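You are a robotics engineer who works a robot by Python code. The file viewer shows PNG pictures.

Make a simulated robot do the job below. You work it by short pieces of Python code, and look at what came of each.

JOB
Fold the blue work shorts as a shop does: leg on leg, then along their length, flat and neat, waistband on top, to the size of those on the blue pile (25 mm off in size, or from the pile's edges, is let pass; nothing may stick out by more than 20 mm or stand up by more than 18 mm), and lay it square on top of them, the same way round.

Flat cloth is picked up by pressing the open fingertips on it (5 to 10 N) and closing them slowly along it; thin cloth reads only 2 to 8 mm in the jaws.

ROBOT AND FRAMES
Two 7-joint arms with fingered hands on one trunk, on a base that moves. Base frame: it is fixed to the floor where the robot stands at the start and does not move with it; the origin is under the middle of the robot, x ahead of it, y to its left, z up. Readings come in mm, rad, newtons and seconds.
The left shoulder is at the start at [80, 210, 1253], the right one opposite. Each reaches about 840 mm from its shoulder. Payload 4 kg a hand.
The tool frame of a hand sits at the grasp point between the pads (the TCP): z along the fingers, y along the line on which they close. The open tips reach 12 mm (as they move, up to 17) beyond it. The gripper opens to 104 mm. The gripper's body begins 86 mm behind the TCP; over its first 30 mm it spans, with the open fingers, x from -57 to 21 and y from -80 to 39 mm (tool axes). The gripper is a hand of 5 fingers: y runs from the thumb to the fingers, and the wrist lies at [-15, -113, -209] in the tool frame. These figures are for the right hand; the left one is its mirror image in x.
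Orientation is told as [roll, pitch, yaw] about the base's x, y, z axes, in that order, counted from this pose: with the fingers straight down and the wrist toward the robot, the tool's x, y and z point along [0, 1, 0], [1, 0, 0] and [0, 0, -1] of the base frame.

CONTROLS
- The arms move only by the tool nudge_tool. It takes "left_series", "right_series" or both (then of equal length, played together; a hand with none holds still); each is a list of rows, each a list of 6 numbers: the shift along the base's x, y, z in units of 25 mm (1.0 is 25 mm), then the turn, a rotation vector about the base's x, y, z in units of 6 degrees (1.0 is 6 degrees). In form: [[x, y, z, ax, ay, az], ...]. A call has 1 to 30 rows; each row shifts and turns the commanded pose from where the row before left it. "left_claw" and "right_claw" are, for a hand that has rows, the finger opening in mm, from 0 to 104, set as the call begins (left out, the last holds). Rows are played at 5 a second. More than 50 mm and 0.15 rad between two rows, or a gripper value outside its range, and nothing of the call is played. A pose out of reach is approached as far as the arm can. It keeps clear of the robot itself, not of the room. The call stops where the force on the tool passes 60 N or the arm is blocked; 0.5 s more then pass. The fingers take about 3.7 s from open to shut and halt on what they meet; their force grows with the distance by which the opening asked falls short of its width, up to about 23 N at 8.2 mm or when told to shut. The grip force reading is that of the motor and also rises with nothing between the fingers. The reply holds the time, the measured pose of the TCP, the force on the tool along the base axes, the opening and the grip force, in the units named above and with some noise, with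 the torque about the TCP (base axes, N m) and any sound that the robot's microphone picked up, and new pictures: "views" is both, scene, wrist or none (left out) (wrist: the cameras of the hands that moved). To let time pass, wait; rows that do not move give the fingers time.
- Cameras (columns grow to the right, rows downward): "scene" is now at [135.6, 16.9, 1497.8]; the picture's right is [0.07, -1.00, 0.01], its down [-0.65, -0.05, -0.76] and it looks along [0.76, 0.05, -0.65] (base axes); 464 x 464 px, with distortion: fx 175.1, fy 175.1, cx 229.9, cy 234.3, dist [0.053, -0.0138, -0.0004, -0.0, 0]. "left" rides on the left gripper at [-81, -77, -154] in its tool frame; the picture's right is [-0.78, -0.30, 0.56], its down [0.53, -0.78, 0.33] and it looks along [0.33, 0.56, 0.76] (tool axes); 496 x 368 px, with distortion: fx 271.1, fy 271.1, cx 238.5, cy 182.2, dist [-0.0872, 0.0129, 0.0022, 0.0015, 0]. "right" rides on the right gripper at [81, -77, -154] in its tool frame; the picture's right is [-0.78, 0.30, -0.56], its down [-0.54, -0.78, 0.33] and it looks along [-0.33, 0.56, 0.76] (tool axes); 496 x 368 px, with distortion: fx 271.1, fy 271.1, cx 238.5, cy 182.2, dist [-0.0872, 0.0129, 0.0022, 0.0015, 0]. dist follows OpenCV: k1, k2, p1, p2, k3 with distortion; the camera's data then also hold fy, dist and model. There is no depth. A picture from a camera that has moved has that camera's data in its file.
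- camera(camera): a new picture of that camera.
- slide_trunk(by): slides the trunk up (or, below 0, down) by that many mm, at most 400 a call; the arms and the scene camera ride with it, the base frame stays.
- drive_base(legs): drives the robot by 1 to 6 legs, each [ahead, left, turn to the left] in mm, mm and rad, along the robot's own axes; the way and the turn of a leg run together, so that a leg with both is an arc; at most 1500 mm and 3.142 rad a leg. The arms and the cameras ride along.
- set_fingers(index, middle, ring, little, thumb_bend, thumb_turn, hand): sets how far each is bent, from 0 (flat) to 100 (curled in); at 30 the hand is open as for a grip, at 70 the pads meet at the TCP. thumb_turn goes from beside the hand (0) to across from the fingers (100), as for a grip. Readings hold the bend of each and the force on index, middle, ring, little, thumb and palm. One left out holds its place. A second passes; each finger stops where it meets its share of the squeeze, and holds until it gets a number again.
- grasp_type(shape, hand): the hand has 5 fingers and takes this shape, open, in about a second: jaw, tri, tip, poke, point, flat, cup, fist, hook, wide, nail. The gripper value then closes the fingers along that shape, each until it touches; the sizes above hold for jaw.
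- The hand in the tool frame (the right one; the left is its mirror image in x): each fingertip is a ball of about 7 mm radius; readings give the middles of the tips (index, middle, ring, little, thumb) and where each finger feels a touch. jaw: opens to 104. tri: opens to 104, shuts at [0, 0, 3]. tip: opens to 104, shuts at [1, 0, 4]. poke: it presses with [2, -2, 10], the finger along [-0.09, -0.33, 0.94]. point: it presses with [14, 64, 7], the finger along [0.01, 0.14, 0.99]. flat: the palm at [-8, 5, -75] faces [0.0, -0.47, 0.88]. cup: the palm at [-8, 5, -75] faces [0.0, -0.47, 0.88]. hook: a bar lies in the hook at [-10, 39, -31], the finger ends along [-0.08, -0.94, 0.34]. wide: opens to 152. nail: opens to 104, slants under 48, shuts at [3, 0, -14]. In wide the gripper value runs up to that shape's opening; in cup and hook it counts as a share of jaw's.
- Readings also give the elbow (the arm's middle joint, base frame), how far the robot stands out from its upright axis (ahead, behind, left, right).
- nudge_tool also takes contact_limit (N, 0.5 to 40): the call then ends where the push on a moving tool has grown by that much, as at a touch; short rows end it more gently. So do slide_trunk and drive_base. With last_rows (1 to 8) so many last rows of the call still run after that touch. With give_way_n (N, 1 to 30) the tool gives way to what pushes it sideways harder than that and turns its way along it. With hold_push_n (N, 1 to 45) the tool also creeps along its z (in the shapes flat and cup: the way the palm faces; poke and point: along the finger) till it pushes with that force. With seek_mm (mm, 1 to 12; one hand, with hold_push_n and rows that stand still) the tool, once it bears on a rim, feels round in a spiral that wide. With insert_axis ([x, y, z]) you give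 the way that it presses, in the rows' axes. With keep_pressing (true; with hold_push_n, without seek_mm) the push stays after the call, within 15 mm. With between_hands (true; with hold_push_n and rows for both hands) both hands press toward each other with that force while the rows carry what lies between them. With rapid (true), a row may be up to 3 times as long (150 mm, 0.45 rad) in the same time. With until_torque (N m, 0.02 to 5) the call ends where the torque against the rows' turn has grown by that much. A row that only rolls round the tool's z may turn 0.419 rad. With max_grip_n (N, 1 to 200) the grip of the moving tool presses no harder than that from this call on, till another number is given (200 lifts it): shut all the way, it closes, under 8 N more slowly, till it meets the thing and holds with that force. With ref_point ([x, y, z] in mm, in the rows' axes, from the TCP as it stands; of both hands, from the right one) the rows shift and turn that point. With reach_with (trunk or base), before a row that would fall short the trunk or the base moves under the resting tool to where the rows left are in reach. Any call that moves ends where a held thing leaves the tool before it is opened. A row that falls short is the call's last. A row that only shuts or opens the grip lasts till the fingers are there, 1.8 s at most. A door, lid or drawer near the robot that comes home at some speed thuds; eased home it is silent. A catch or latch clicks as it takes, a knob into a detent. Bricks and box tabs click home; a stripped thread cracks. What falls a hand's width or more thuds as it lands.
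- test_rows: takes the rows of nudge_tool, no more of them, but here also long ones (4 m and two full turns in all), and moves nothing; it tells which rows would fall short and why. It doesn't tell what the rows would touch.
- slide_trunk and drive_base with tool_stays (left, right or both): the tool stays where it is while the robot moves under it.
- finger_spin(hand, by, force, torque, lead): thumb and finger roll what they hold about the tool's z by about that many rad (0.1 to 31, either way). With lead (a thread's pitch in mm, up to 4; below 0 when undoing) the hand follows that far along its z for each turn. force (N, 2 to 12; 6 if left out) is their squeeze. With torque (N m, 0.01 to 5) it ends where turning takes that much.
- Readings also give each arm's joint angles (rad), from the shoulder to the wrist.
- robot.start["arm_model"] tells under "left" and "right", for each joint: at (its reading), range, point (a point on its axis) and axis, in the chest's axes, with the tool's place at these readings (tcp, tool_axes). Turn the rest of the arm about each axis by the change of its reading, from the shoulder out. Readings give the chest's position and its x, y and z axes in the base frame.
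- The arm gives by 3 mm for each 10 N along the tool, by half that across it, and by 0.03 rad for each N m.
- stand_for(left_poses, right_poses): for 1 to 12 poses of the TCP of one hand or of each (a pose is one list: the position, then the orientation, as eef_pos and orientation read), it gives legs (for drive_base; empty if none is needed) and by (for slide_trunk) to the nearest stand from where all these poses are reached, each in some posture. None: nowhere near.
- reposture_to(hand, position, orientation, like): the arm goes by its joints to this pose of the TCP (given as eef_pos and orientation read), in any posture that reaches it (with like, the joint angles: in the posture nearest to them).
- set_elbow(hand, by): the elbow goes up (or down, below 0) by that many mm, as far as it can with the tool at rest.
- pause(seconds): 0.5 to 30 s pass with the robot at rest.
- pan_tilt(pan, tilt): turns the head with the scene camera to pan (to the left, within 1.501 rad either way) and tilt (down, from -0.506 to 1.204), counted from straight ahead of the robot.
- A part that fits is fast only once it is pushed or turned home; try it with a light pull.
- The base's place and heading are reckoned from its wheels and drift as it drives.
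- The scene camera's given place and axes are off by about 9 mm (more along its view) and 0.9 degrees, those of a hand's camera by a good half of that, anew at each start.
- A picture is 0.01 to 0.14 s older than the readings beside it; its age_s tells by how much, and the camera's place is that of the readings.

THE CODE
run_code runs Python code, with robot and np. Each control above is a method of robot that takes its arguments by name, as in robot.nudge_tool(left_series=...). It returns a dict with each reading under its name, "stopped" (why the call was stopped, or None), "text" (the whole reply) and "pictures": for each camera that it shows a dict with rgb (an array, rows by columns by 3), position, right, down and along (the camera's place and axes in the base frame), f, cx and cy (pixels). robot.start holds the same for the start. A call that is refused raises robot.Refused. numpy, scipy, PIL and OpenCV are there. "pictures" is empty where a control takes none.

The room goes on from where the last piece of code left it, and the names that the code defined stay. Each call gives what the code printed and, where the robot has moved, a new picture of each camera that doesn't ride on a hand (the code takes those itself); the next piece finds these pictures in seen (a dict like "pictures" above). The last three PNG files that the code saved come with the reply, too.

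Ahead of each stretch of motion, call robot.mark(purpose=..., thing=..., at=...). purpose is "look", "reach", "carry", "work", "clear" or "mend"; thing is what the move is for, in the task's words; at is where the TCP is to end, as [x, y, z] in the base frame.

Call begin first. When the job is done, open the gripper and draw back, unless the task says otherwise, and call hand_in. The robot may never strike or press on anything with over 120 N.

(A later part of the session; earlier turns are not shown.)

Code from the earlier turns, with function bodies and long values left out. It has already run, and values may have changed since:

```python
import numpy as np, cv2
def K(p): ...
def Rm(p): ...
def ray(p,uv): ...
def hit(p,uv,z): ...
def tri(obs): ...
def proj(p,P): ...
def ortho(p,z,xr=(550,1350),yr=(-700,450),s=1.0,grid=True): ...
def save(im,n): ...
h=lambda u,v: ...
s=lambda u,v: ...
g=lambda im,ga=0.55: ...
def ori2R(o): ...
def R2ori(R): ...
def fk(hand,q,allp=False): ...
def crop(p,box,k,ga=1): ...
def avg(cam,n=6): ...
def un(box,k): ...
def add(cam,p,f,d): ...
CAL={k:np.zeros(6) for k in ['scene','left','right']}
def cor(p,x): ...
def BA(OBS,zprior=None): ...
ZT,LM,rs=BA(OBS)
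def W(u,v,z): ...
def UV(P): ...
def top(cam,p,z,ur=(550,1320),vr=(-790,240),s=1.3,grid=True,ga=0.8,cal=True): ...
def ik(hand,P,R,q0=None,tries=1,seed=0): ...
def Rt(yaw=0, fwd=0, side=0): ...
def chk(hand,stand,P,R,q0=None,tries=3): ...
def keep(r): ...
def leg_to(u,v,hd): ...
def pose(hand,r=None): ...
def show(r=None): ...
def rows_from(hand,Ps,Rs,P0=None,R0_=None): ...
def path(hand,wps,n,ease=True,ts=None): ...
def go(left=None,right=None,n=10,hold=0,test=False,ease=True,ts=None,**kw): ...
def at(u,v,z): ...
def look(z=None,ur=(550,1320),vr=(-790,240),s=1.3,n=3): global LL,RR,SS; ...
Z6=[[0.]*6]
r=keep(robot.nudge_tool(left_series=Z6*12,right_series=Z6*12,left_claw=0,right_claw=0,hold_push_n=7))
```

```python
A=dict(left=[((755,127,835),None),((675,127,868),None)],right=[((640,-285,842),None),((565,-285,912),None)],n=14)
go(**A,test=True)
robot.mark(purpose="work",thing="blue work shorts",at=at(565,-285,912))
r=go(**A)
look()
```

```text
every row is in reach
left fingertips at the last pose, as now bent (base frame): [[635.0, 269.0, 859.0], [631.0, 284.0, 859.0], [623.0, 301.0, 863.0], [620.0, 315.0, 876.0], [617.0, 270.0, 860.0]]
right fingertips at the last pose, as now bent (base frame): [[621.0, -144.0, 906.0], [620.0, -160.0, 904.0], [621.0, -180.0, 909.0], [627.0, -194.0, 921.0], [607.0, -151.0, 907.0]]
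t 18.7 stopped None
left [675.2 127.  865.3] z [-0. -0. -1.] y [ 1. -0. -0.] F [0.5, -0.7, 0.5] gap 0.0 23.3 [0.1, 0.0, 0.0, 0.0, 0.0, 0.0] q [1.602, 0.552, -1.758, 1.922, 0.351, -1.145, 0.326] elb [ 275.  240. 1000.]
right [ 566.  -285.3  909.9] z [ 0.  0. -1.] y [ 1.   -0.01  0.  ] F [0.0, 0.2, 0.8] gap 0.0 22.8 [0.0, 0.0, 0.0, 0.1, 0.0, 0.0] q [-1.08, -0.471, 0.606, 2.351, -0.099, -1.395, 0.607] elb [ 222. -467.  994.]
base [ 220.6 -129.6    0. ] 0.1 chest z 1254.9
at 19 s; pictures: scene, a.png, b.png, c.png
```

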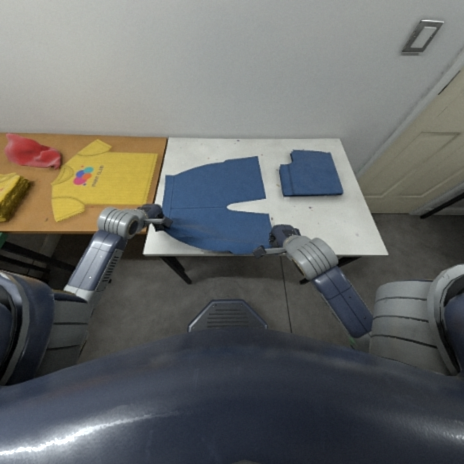

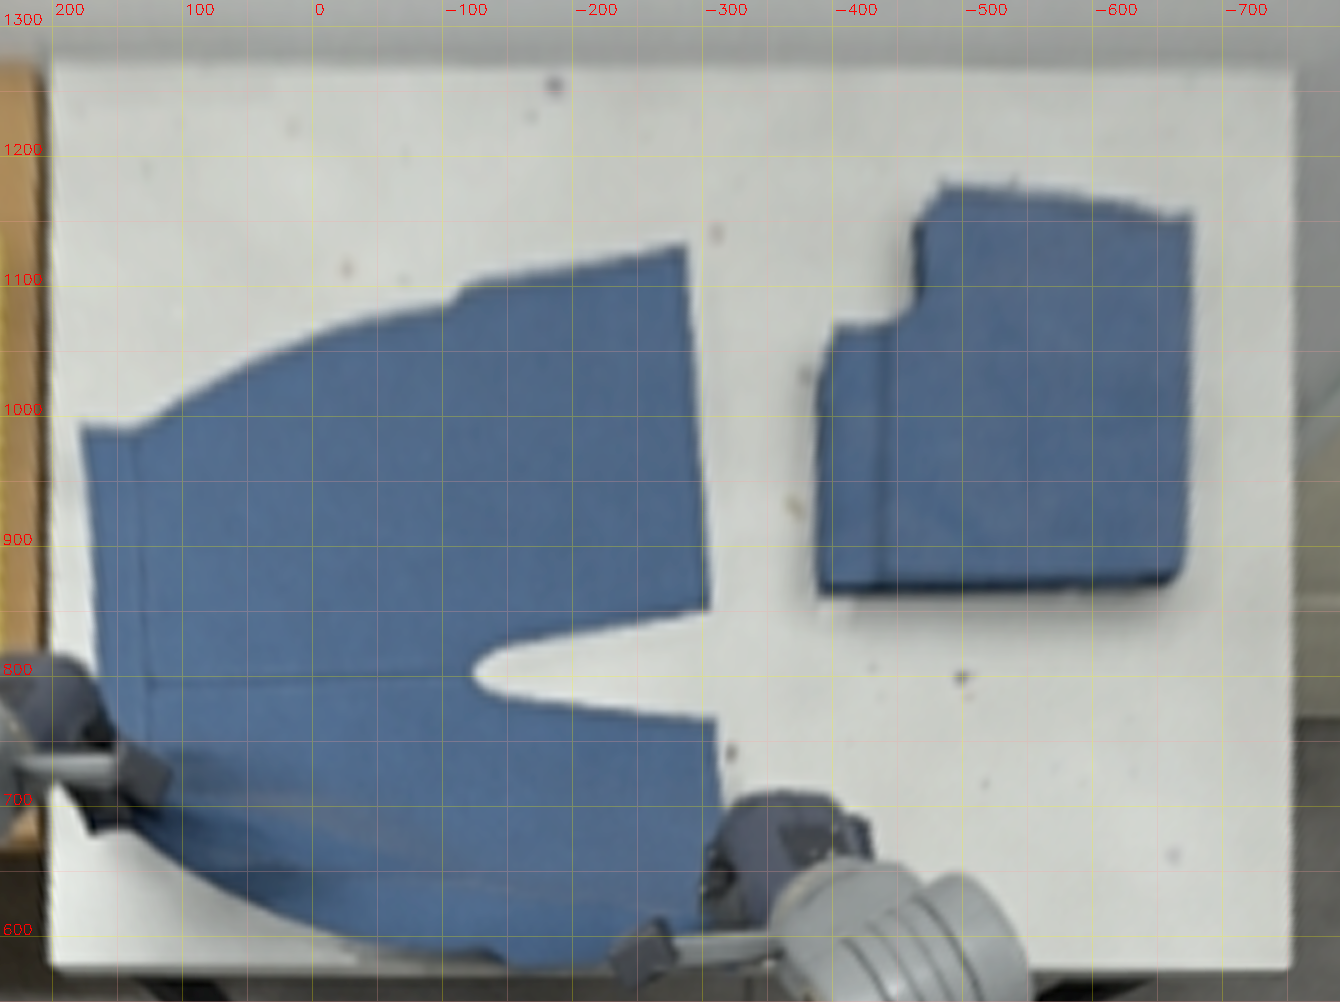

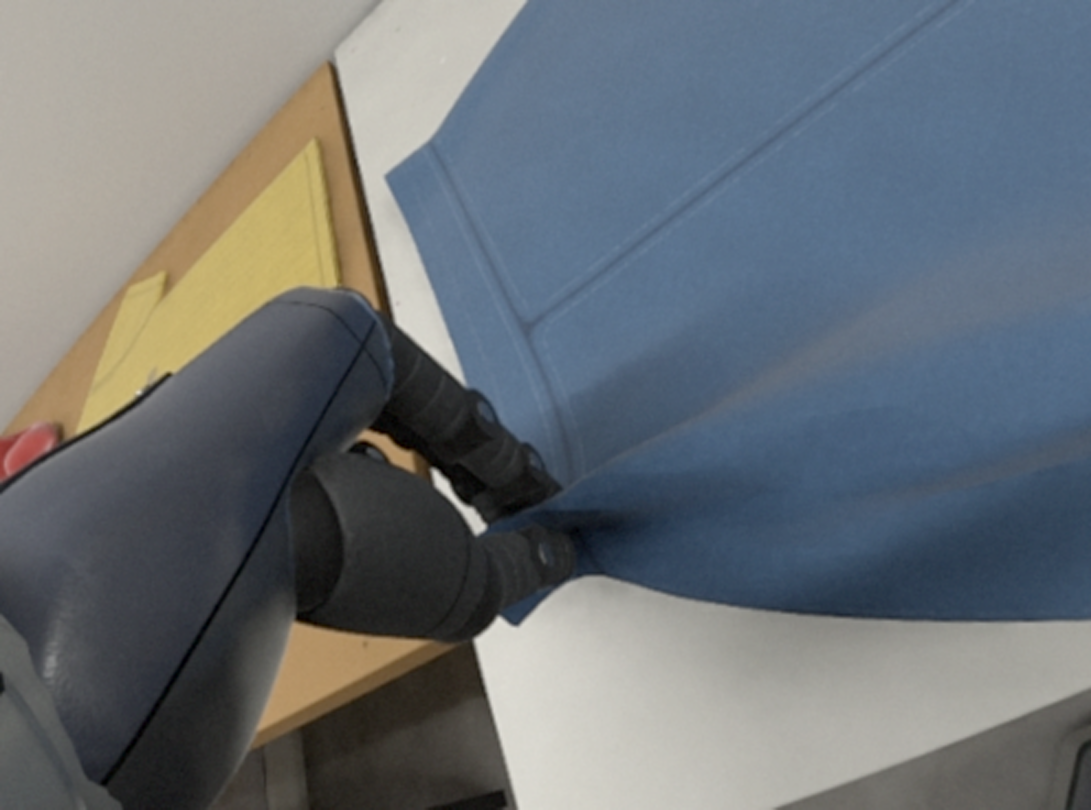

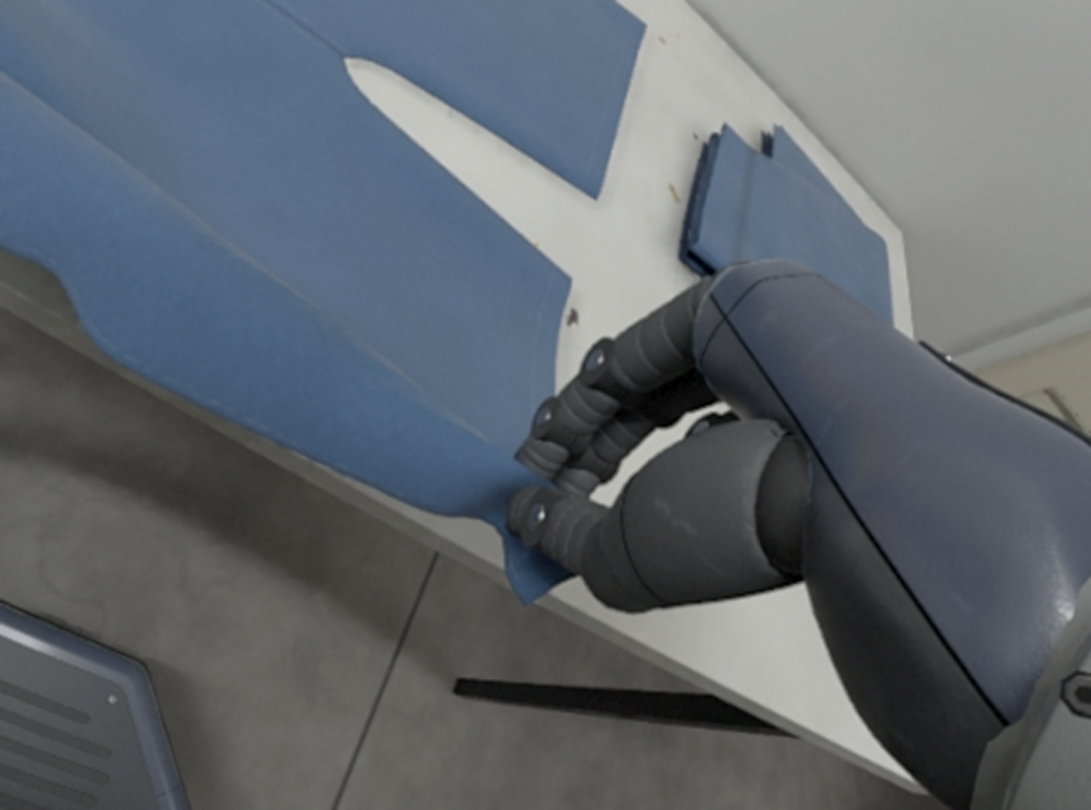

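```python
def arc(hand,ang):
    R_,c0,v0,v1={'left':(121,794,127,143),'right':(236,806,-285,-256)}[hand]
    a_=np.radians(ang);f=(1-np.cos(a_))/2
    return (c0-R_*np.cos(a_),v0+(v1-v0)*f,815+R_*np.sin(a_))
angs=[45,65,85,105,128]
A=dict(left=[(arc('left',x),Rt()) for x in angs],right=[(arc('right',x),Rt()) for x in angs],n=22,ts=np.array([0,22,42,62,82,105])/105)
print(A['left'][-1][0],A['right'][-1][0])
go(**A,test=True)
robot.mark(purpose="work",thing="blue work shorts",at=at(*arc('right',128)))
r=go(**A)
look()
```

```text
(np.float64(868.4950385144047), np.float64(139.92529180260527), np.float64(910.3493011864134)) (np.float64(951.2961081768553), np.float64(-261.57290860777795), np.float64(1000.9705378511865))
every row is in reach
left fingertips at the last pose, as now bent (base frame): [[821.0, 325.0, 905.0], [817.0, 339.0, 905.0], [808.0, 356.0, 910.0], [806.0, 371.0, 922.0], [804.0, 325.0, 906.0]]
right fingertips at the last pose, as now bent (base frame): [[991.0, -36.0, 997.0], [991.0, -51.0, 995.0], [992.0, -71.0, 1000.0], [996.0, -86.0, 1012.0], [978.0, -43.0, 998.0]]
t 24.0 stopped None
left [868.2 140.  910.1] z [-0. -0. -1.] y [ 1. -0. -0.] F [0.6, 0.1, 0.4] gap 0.0 23.7 [0.0, 0.0, 0.0, 0.0, 0.0, 0.0] q [0.759, 0.962, -1.173, 1.253, 0.651, -1.068, 0.356] elb [ 461.  261. 1076.]
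right [ 950.7 -261.5 1000.3] z [ 0. -0. -1.] y [1. 0. 0.] F [-1.1, 0.4, -1.9] gap 0.0 23.2 [0.1, 0.1, 0.1, 0.0, 0.1, 0.1] q [-0.384, 1.127, 0.648, 0.904, -0.524, -1.22, -0.138] elb [ 542. -228. 1111.]
base [ 220.6 -129.6    0. ] 0.1 chest z 1255.2
at 25 s; pictures: scene, a.png, b.png, c.png
```

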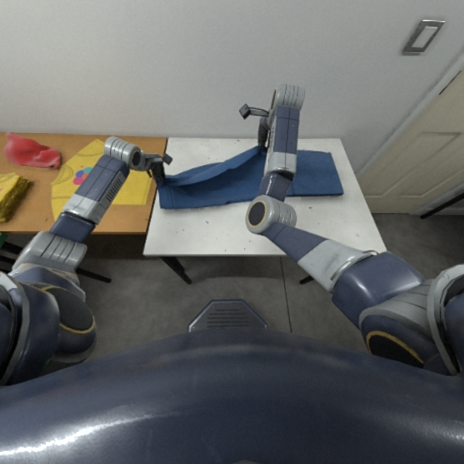

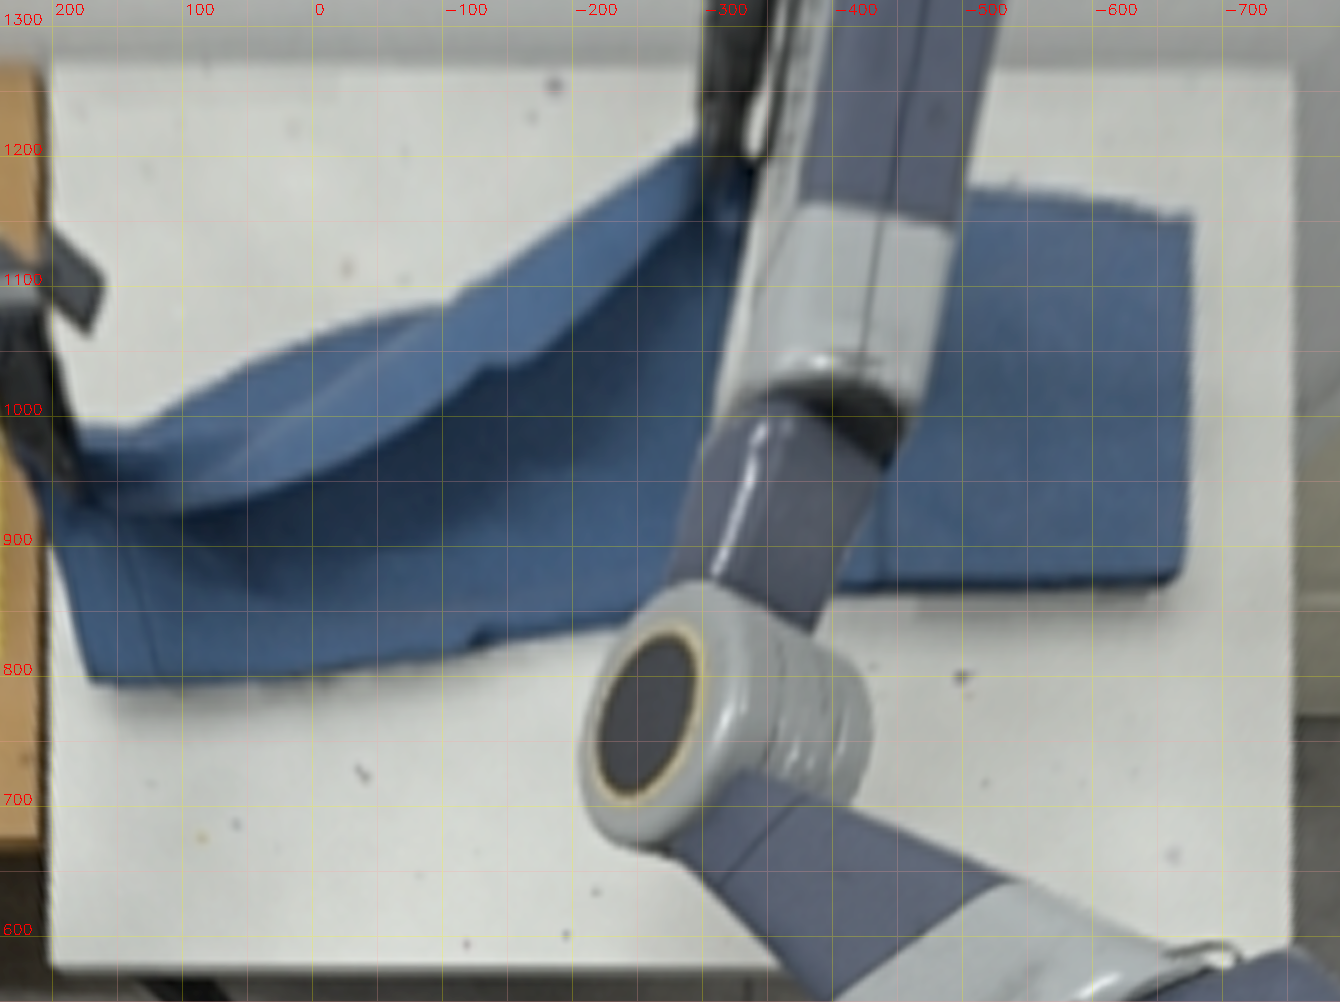

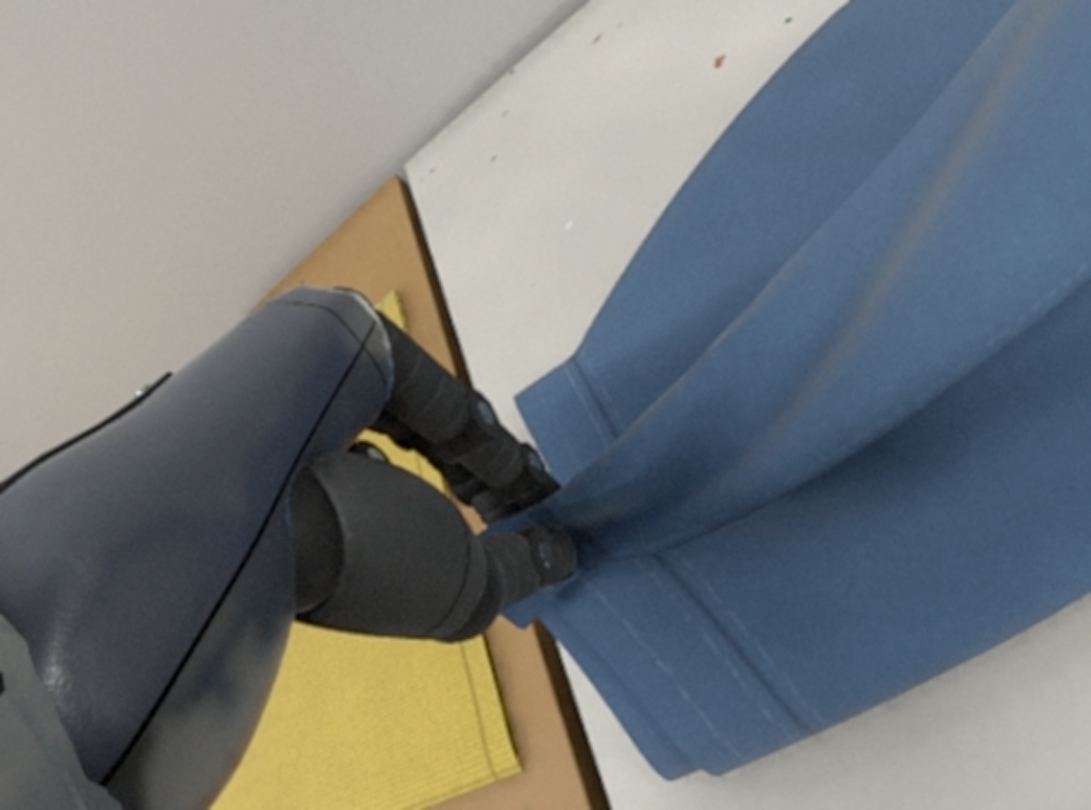

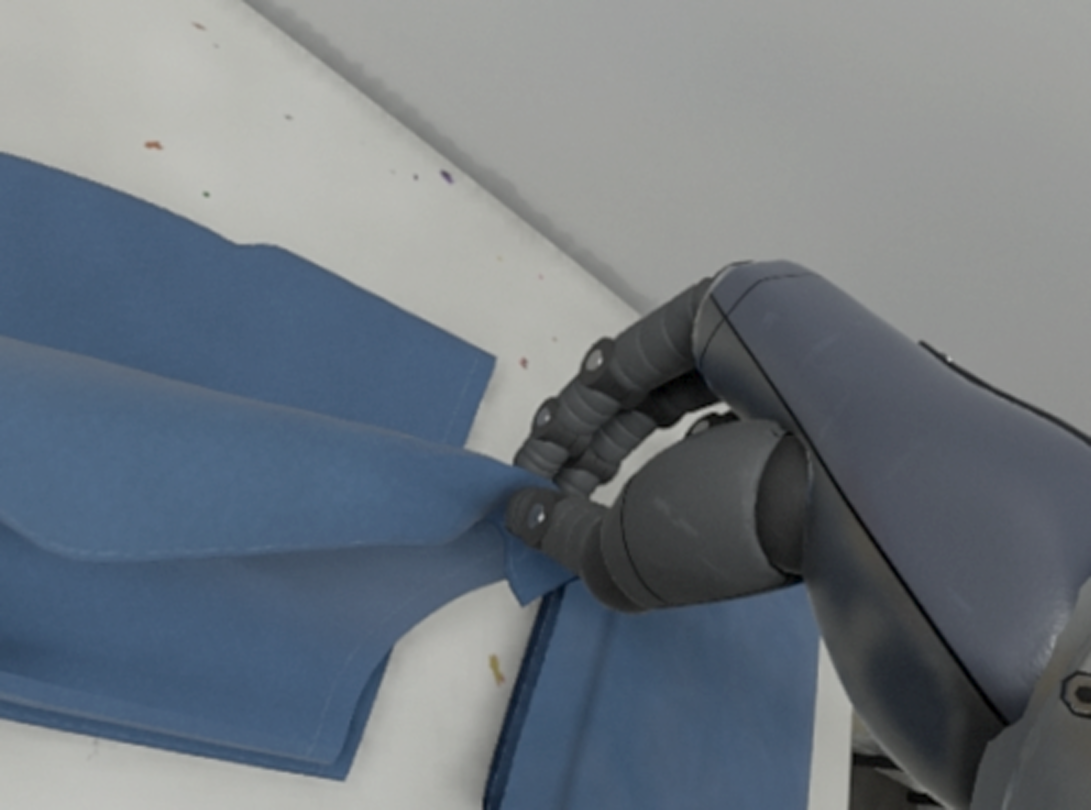

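```python
f22=un((0,0),2.2)
def m(cm,p,uv,z,f=f22): return UV(hit(cor(p,CAL[cm]),f(*uv),z)).round(1)
print('far waist',m('left',LL,(514,397),807),'stitch',m('left',LL,(574,354),807),'fold w',m('left',LL,(670,780),815))
print('hem out',m('right',RR,(497,357),807),'hem in low',m('right',RR,(346,781),807),'hem in up',m('right',RR,(336,765),811))
robot.mark(purpose="work",thing="blue work shorts",at=at(*arc('right',128)))
r=keep(robot.drive_base(legs=[leg_to(415,-135,0)],tool_stays='both'));show()
look()
```

```text
far waist [991.6 176.7 807. ] stitch [992.5 133.2 807. ] fold w [789.  166.8 815. ]
hem out [1135.1 -292.5  807. ] hem in low [ 851.2 -310.6  807. ] hem in up [ 856.6 -300.6  811. ]
t 29.1 stopped None
left [871.4 141.9 908.9] z [-0. -0. -1.] y [ 1.   -0.01  0.  ] F [0.6, 1.5, -0.1] gap 0.0 22.6 [0.1, 0.1, 0.0, 0.0, 0.0, 0.1] q [1.489, 0.595, -1.545, 1.963, 0.461, -1.283, 0.276] elb [ 492.  246. 1005.]
right [ 954.1 -259.8  999.2] z [ 0. -0. -1.] y [ 1. -0.  0.] F [0.4, 1.0, -0.7] gap 0.0 23.3 [0.0, 0.0, 0.1, 0.1, 0.0, 0.0] q [-0.766, 0.688, 0.759, 1.782, -0.438, -1.592, -0.199] elb [ 620. -209. 1013.]
base [ 420.3 -134.     0. ] 0.2 chest z 1253.6
at 30 s; pictures: scene, a.png, b.png, c.png
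```

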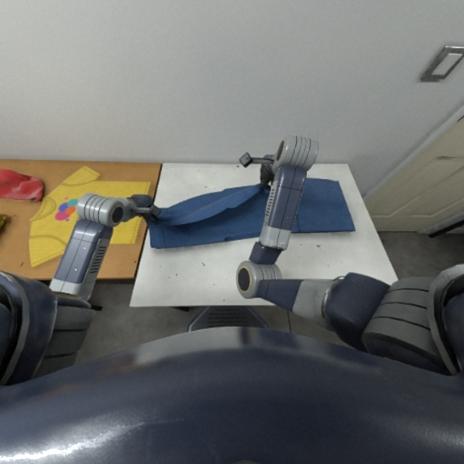

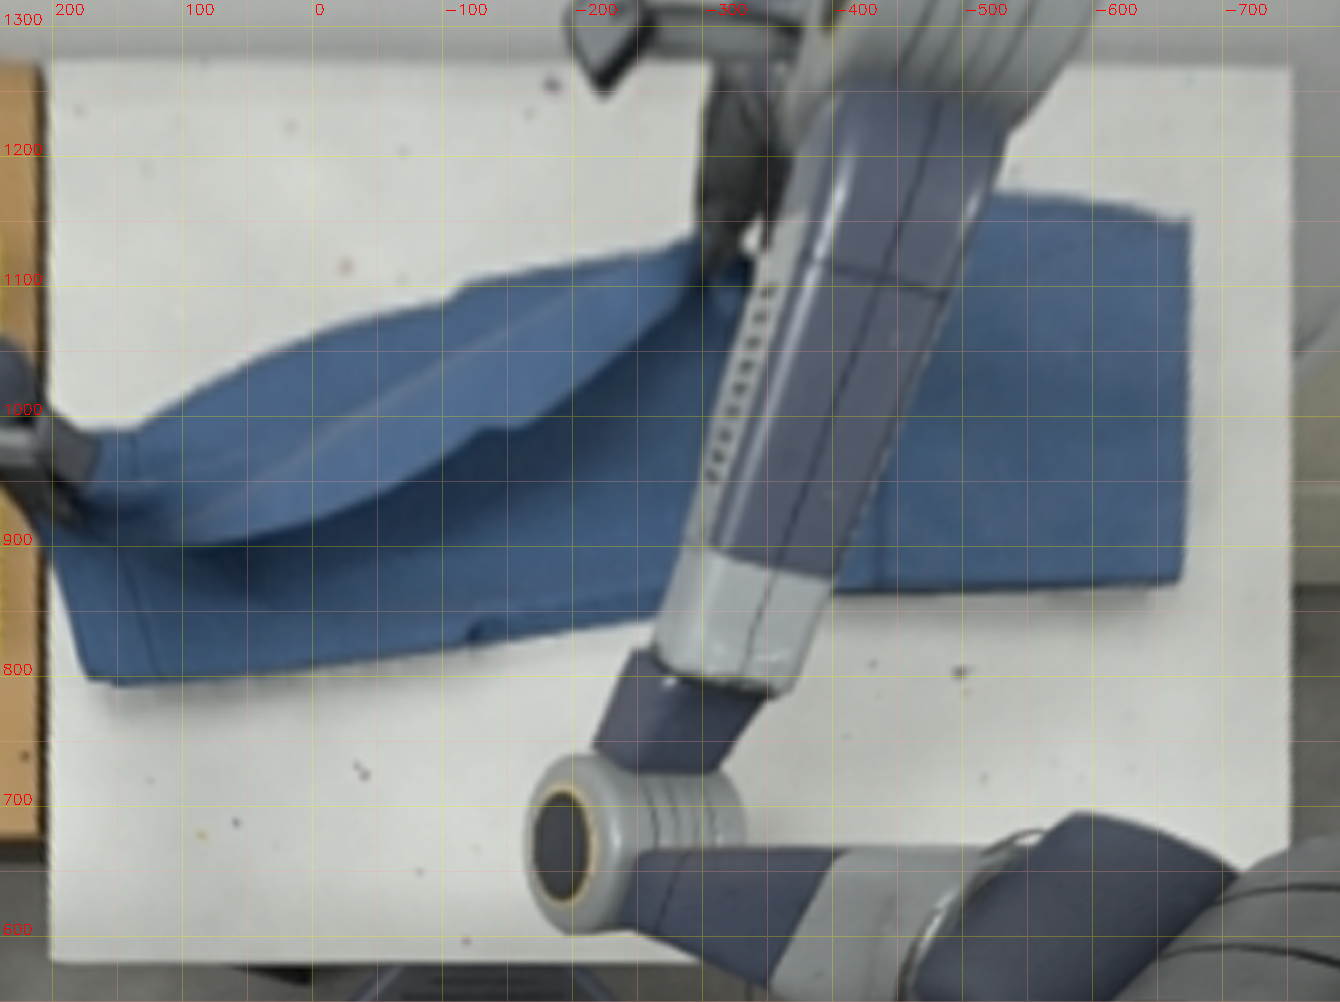

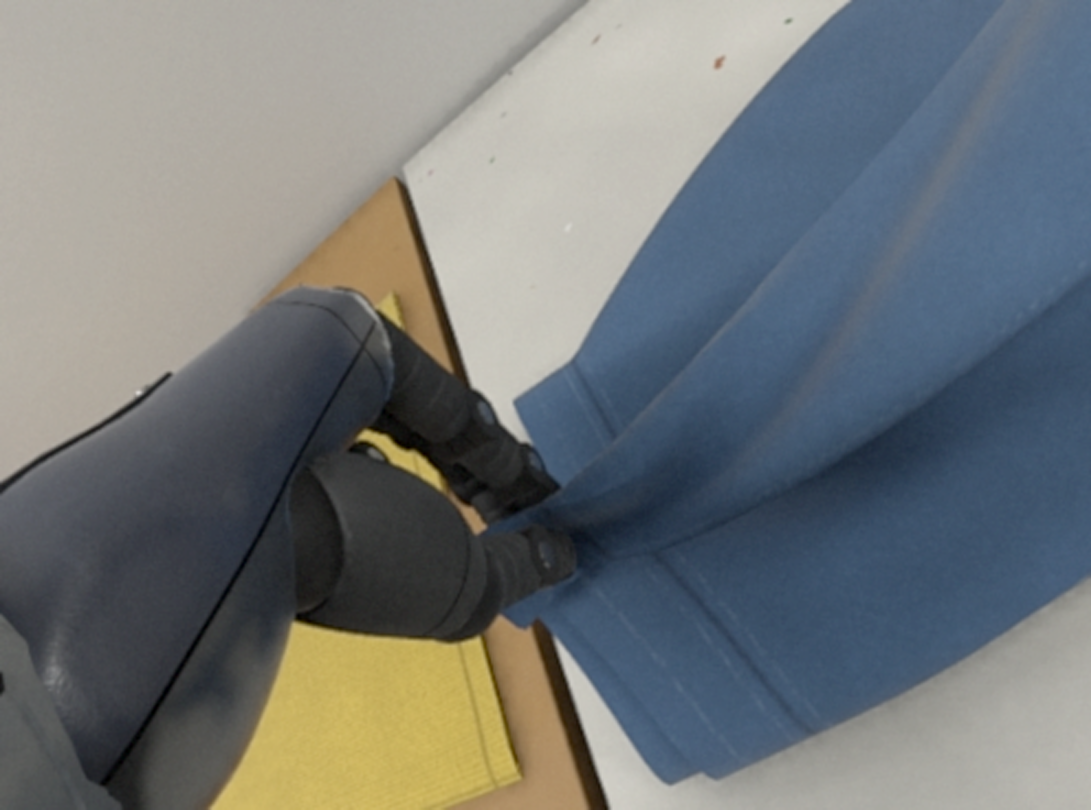

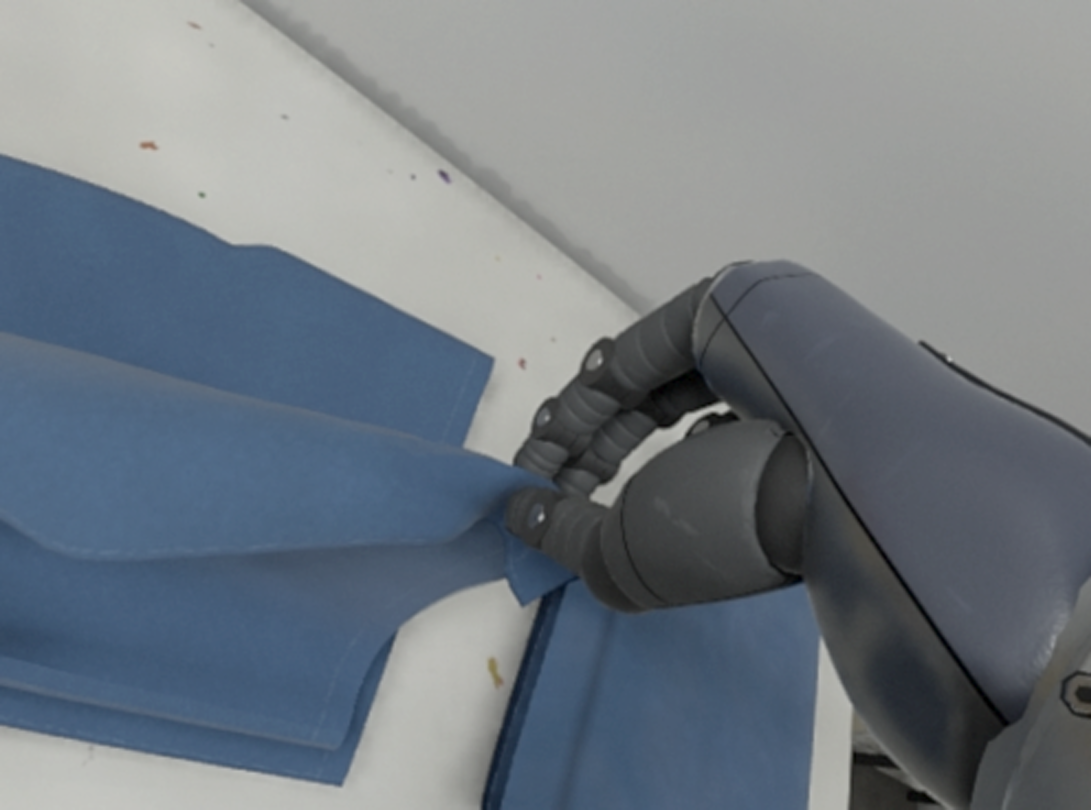

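```python
RR=avg('right',5);LL=avg('left',4);SS=avg('scene',6)
def enh(im):
    im=im.astype(float);lo,hi=np.percentile(im,[1,75]);return (np.clip((im-lo)/(hi*1.3-lo),0,1)**0.8*255).astype(np.uint8)
save(enh(crop(RR,(0,220,260,368),5)),'a.png');save(enh(crop(SS,(140,190,290,260),9)),'b.png')
save(top('right',RR,809,(760,1200),(-380,50),2.5),'c.png')
```

```text
at 30 s; pictures: a.png, b.png, c.png
```

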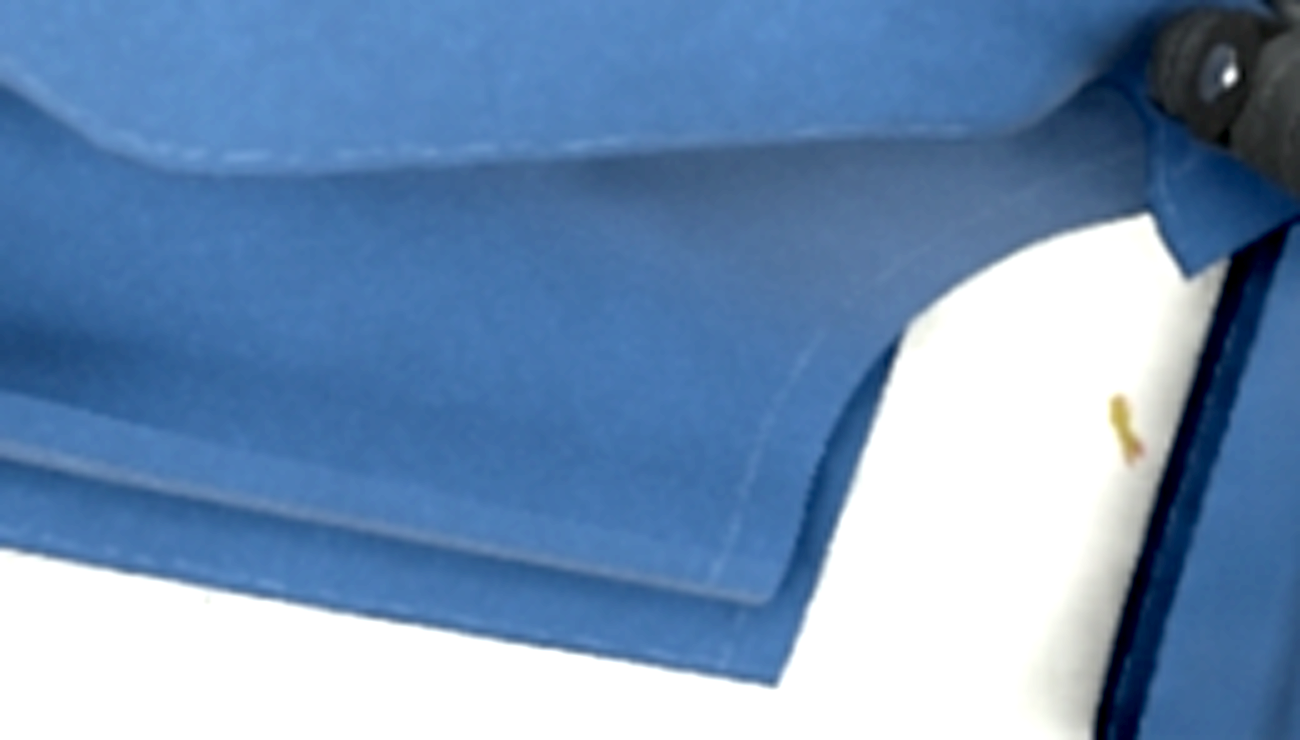

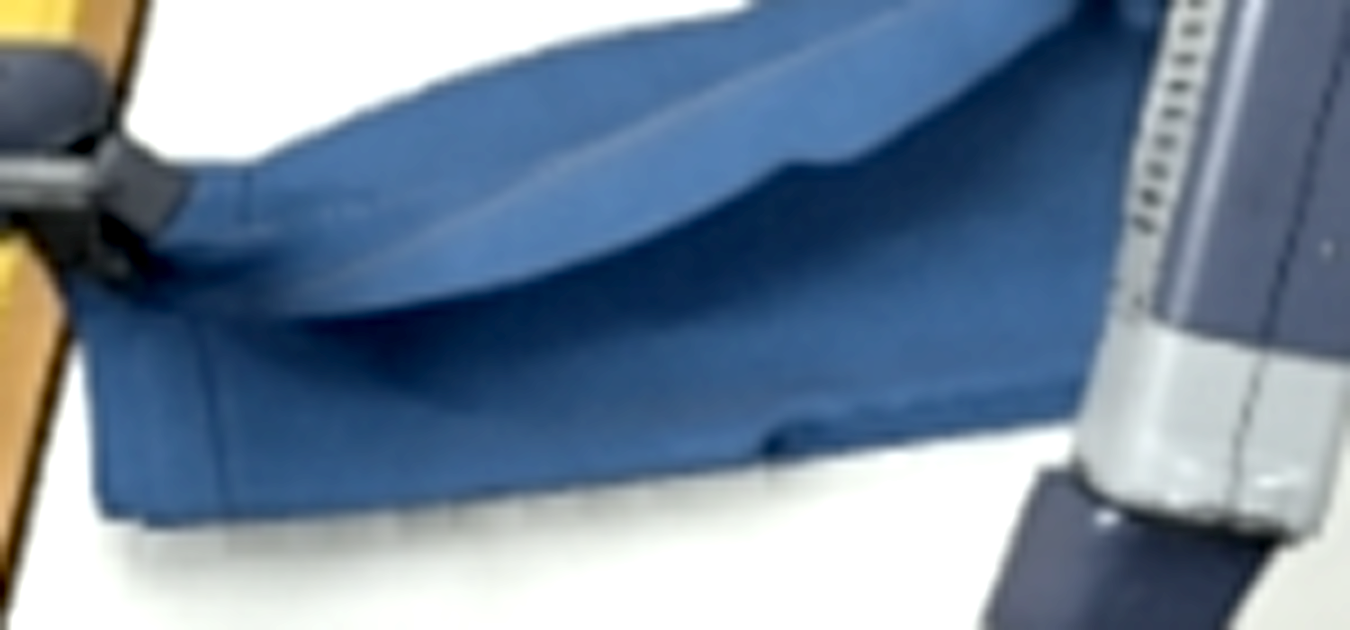

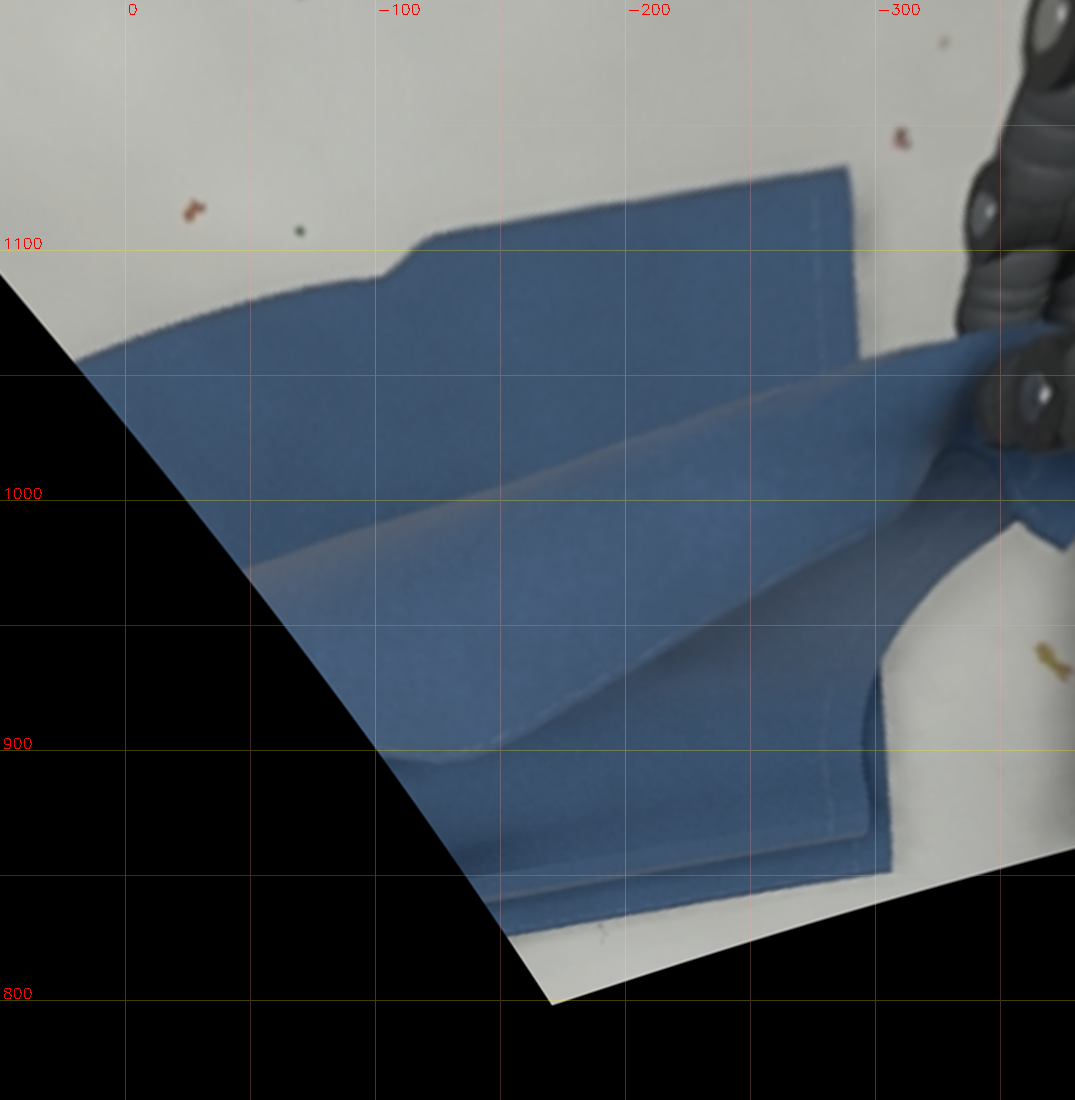

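```python
robot.mark(purpose="work",thing="blue work shorts",at=at(1050,-259,918))
r=go(left=[((890,142,895),Rt()),((908,142,870),None)],right=[((1003,-260,975),Rt()),((1050,-259,918),None)],n=10,ts=np.array([0,.45,1]))
look(ur=(700,1250),vr=(-420,240),s=2)
```

```text
t 33.2 stopped None
left [907.9 141.5 870. ] z [-0. -0. -1.] y [ 1. -0. -0.] F [0.5, 0.1, 1.0] gap 0.0 22.7 [0.1, 0.0, 0.0, 0.1, 0.1, 0.0] q [1.353, 0.583, -1.492, 1.77, 0.429, -1.152, 0.274] elb [ 514.  242. 1002.]
right [1050.  -259.3  919.2] z [ 0. -0. -1.] y [ 1. -0.  0.] F [-1.5, 0.7, 0.0] gap 0.0 22.9 [0.0, 0.1, 0.0, 0.1, 0.0, 0.0] q [-0.588, 0.761, 0.742, 1.29, -0.414, -1.22, -0.157] elb [ 656. -222. 1026.]
base [ 420.2 -134.     0. ] 0.1 chest z 1253.6
at 33 s; pictures: scene, a.png, b.png, c.png
```

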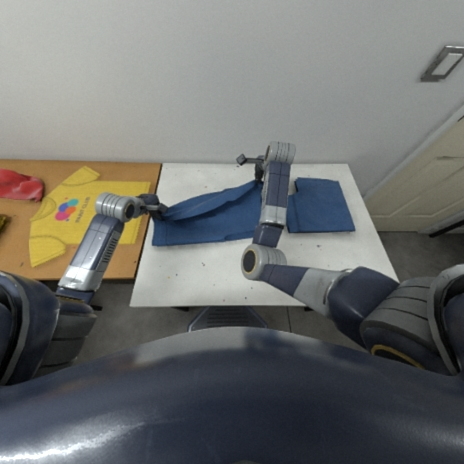

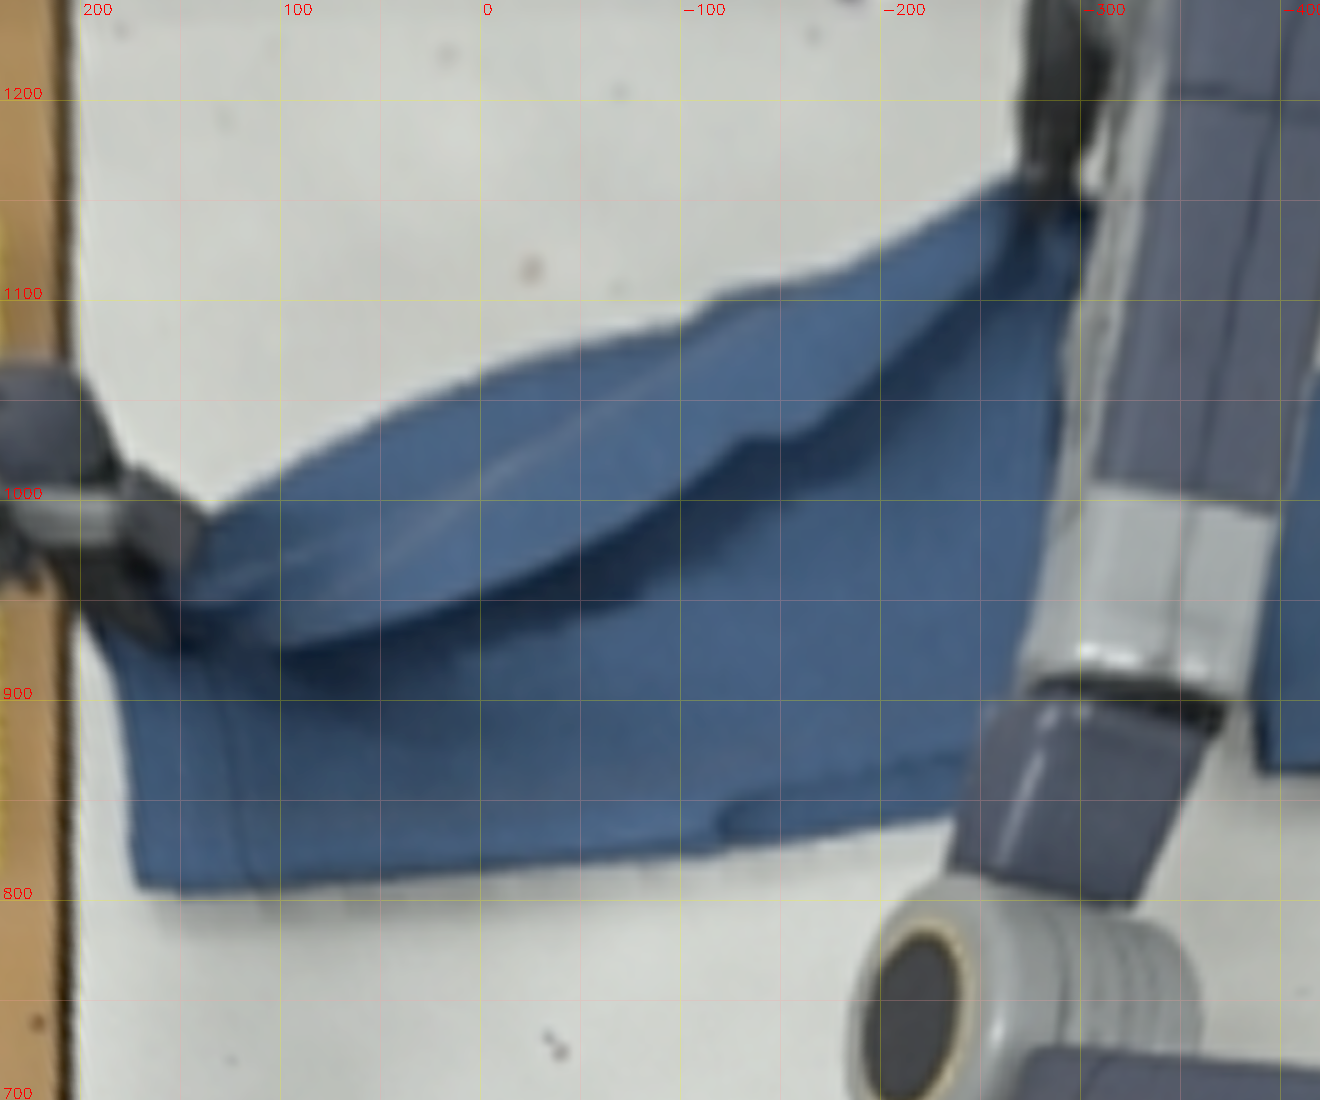

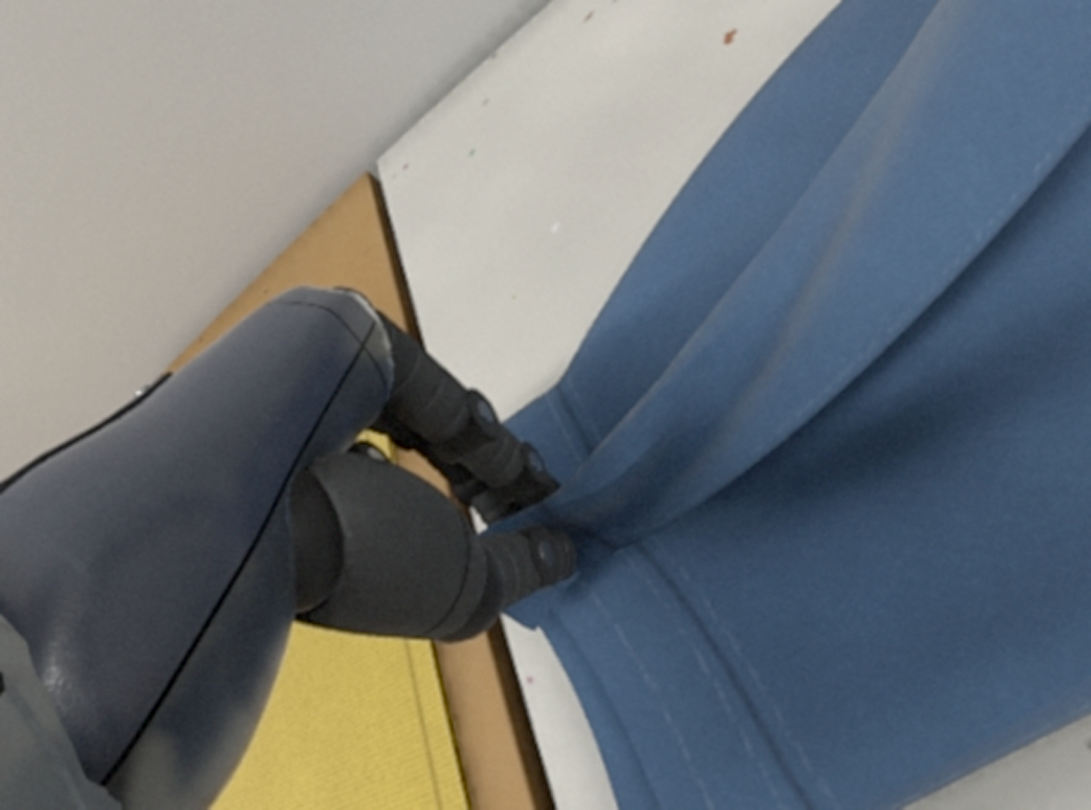

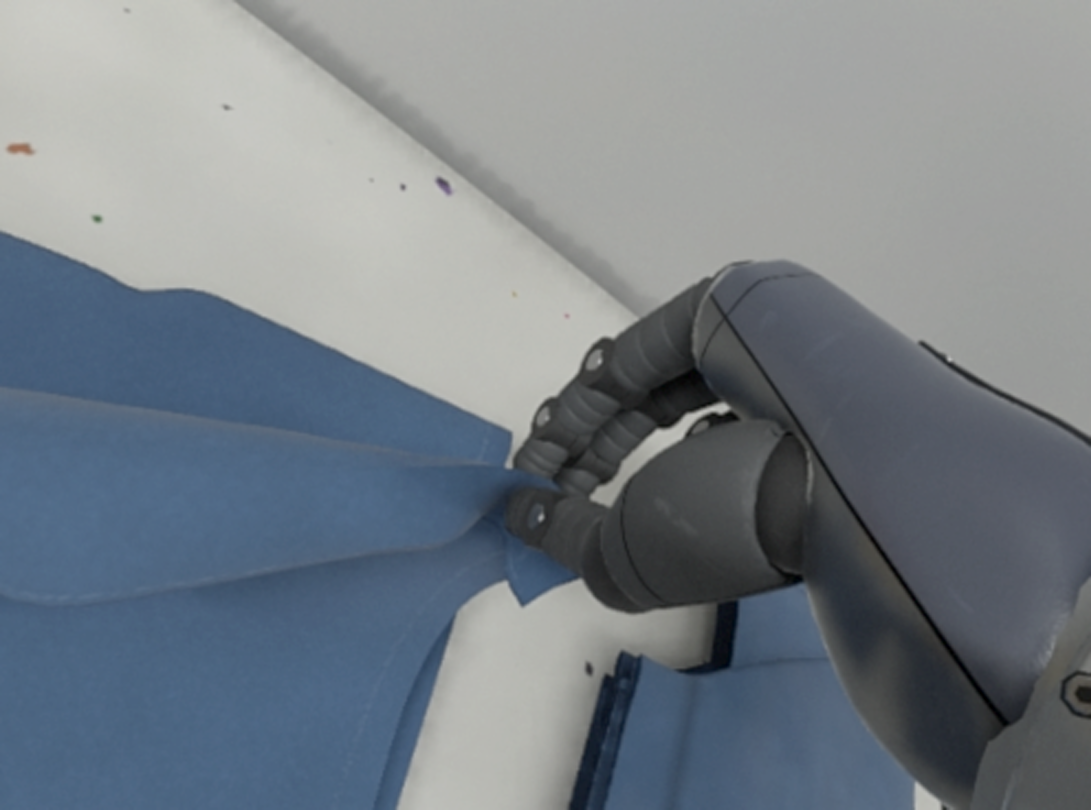

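```python
SS=avg('scene',8);RR=avg('right',3);LL=avg('left',3)
save(enh(crop(SS,(140,175,290,260),9)),'a.png')
save(top('left',LL,810,(760,1200),(-380,240),2),'b.png')
save(top('right',RR,809,(760,1200),(-380,50),2.5),'c.png')
```

```text
at 33 s; pictures: a.png, b.png, c.png
```

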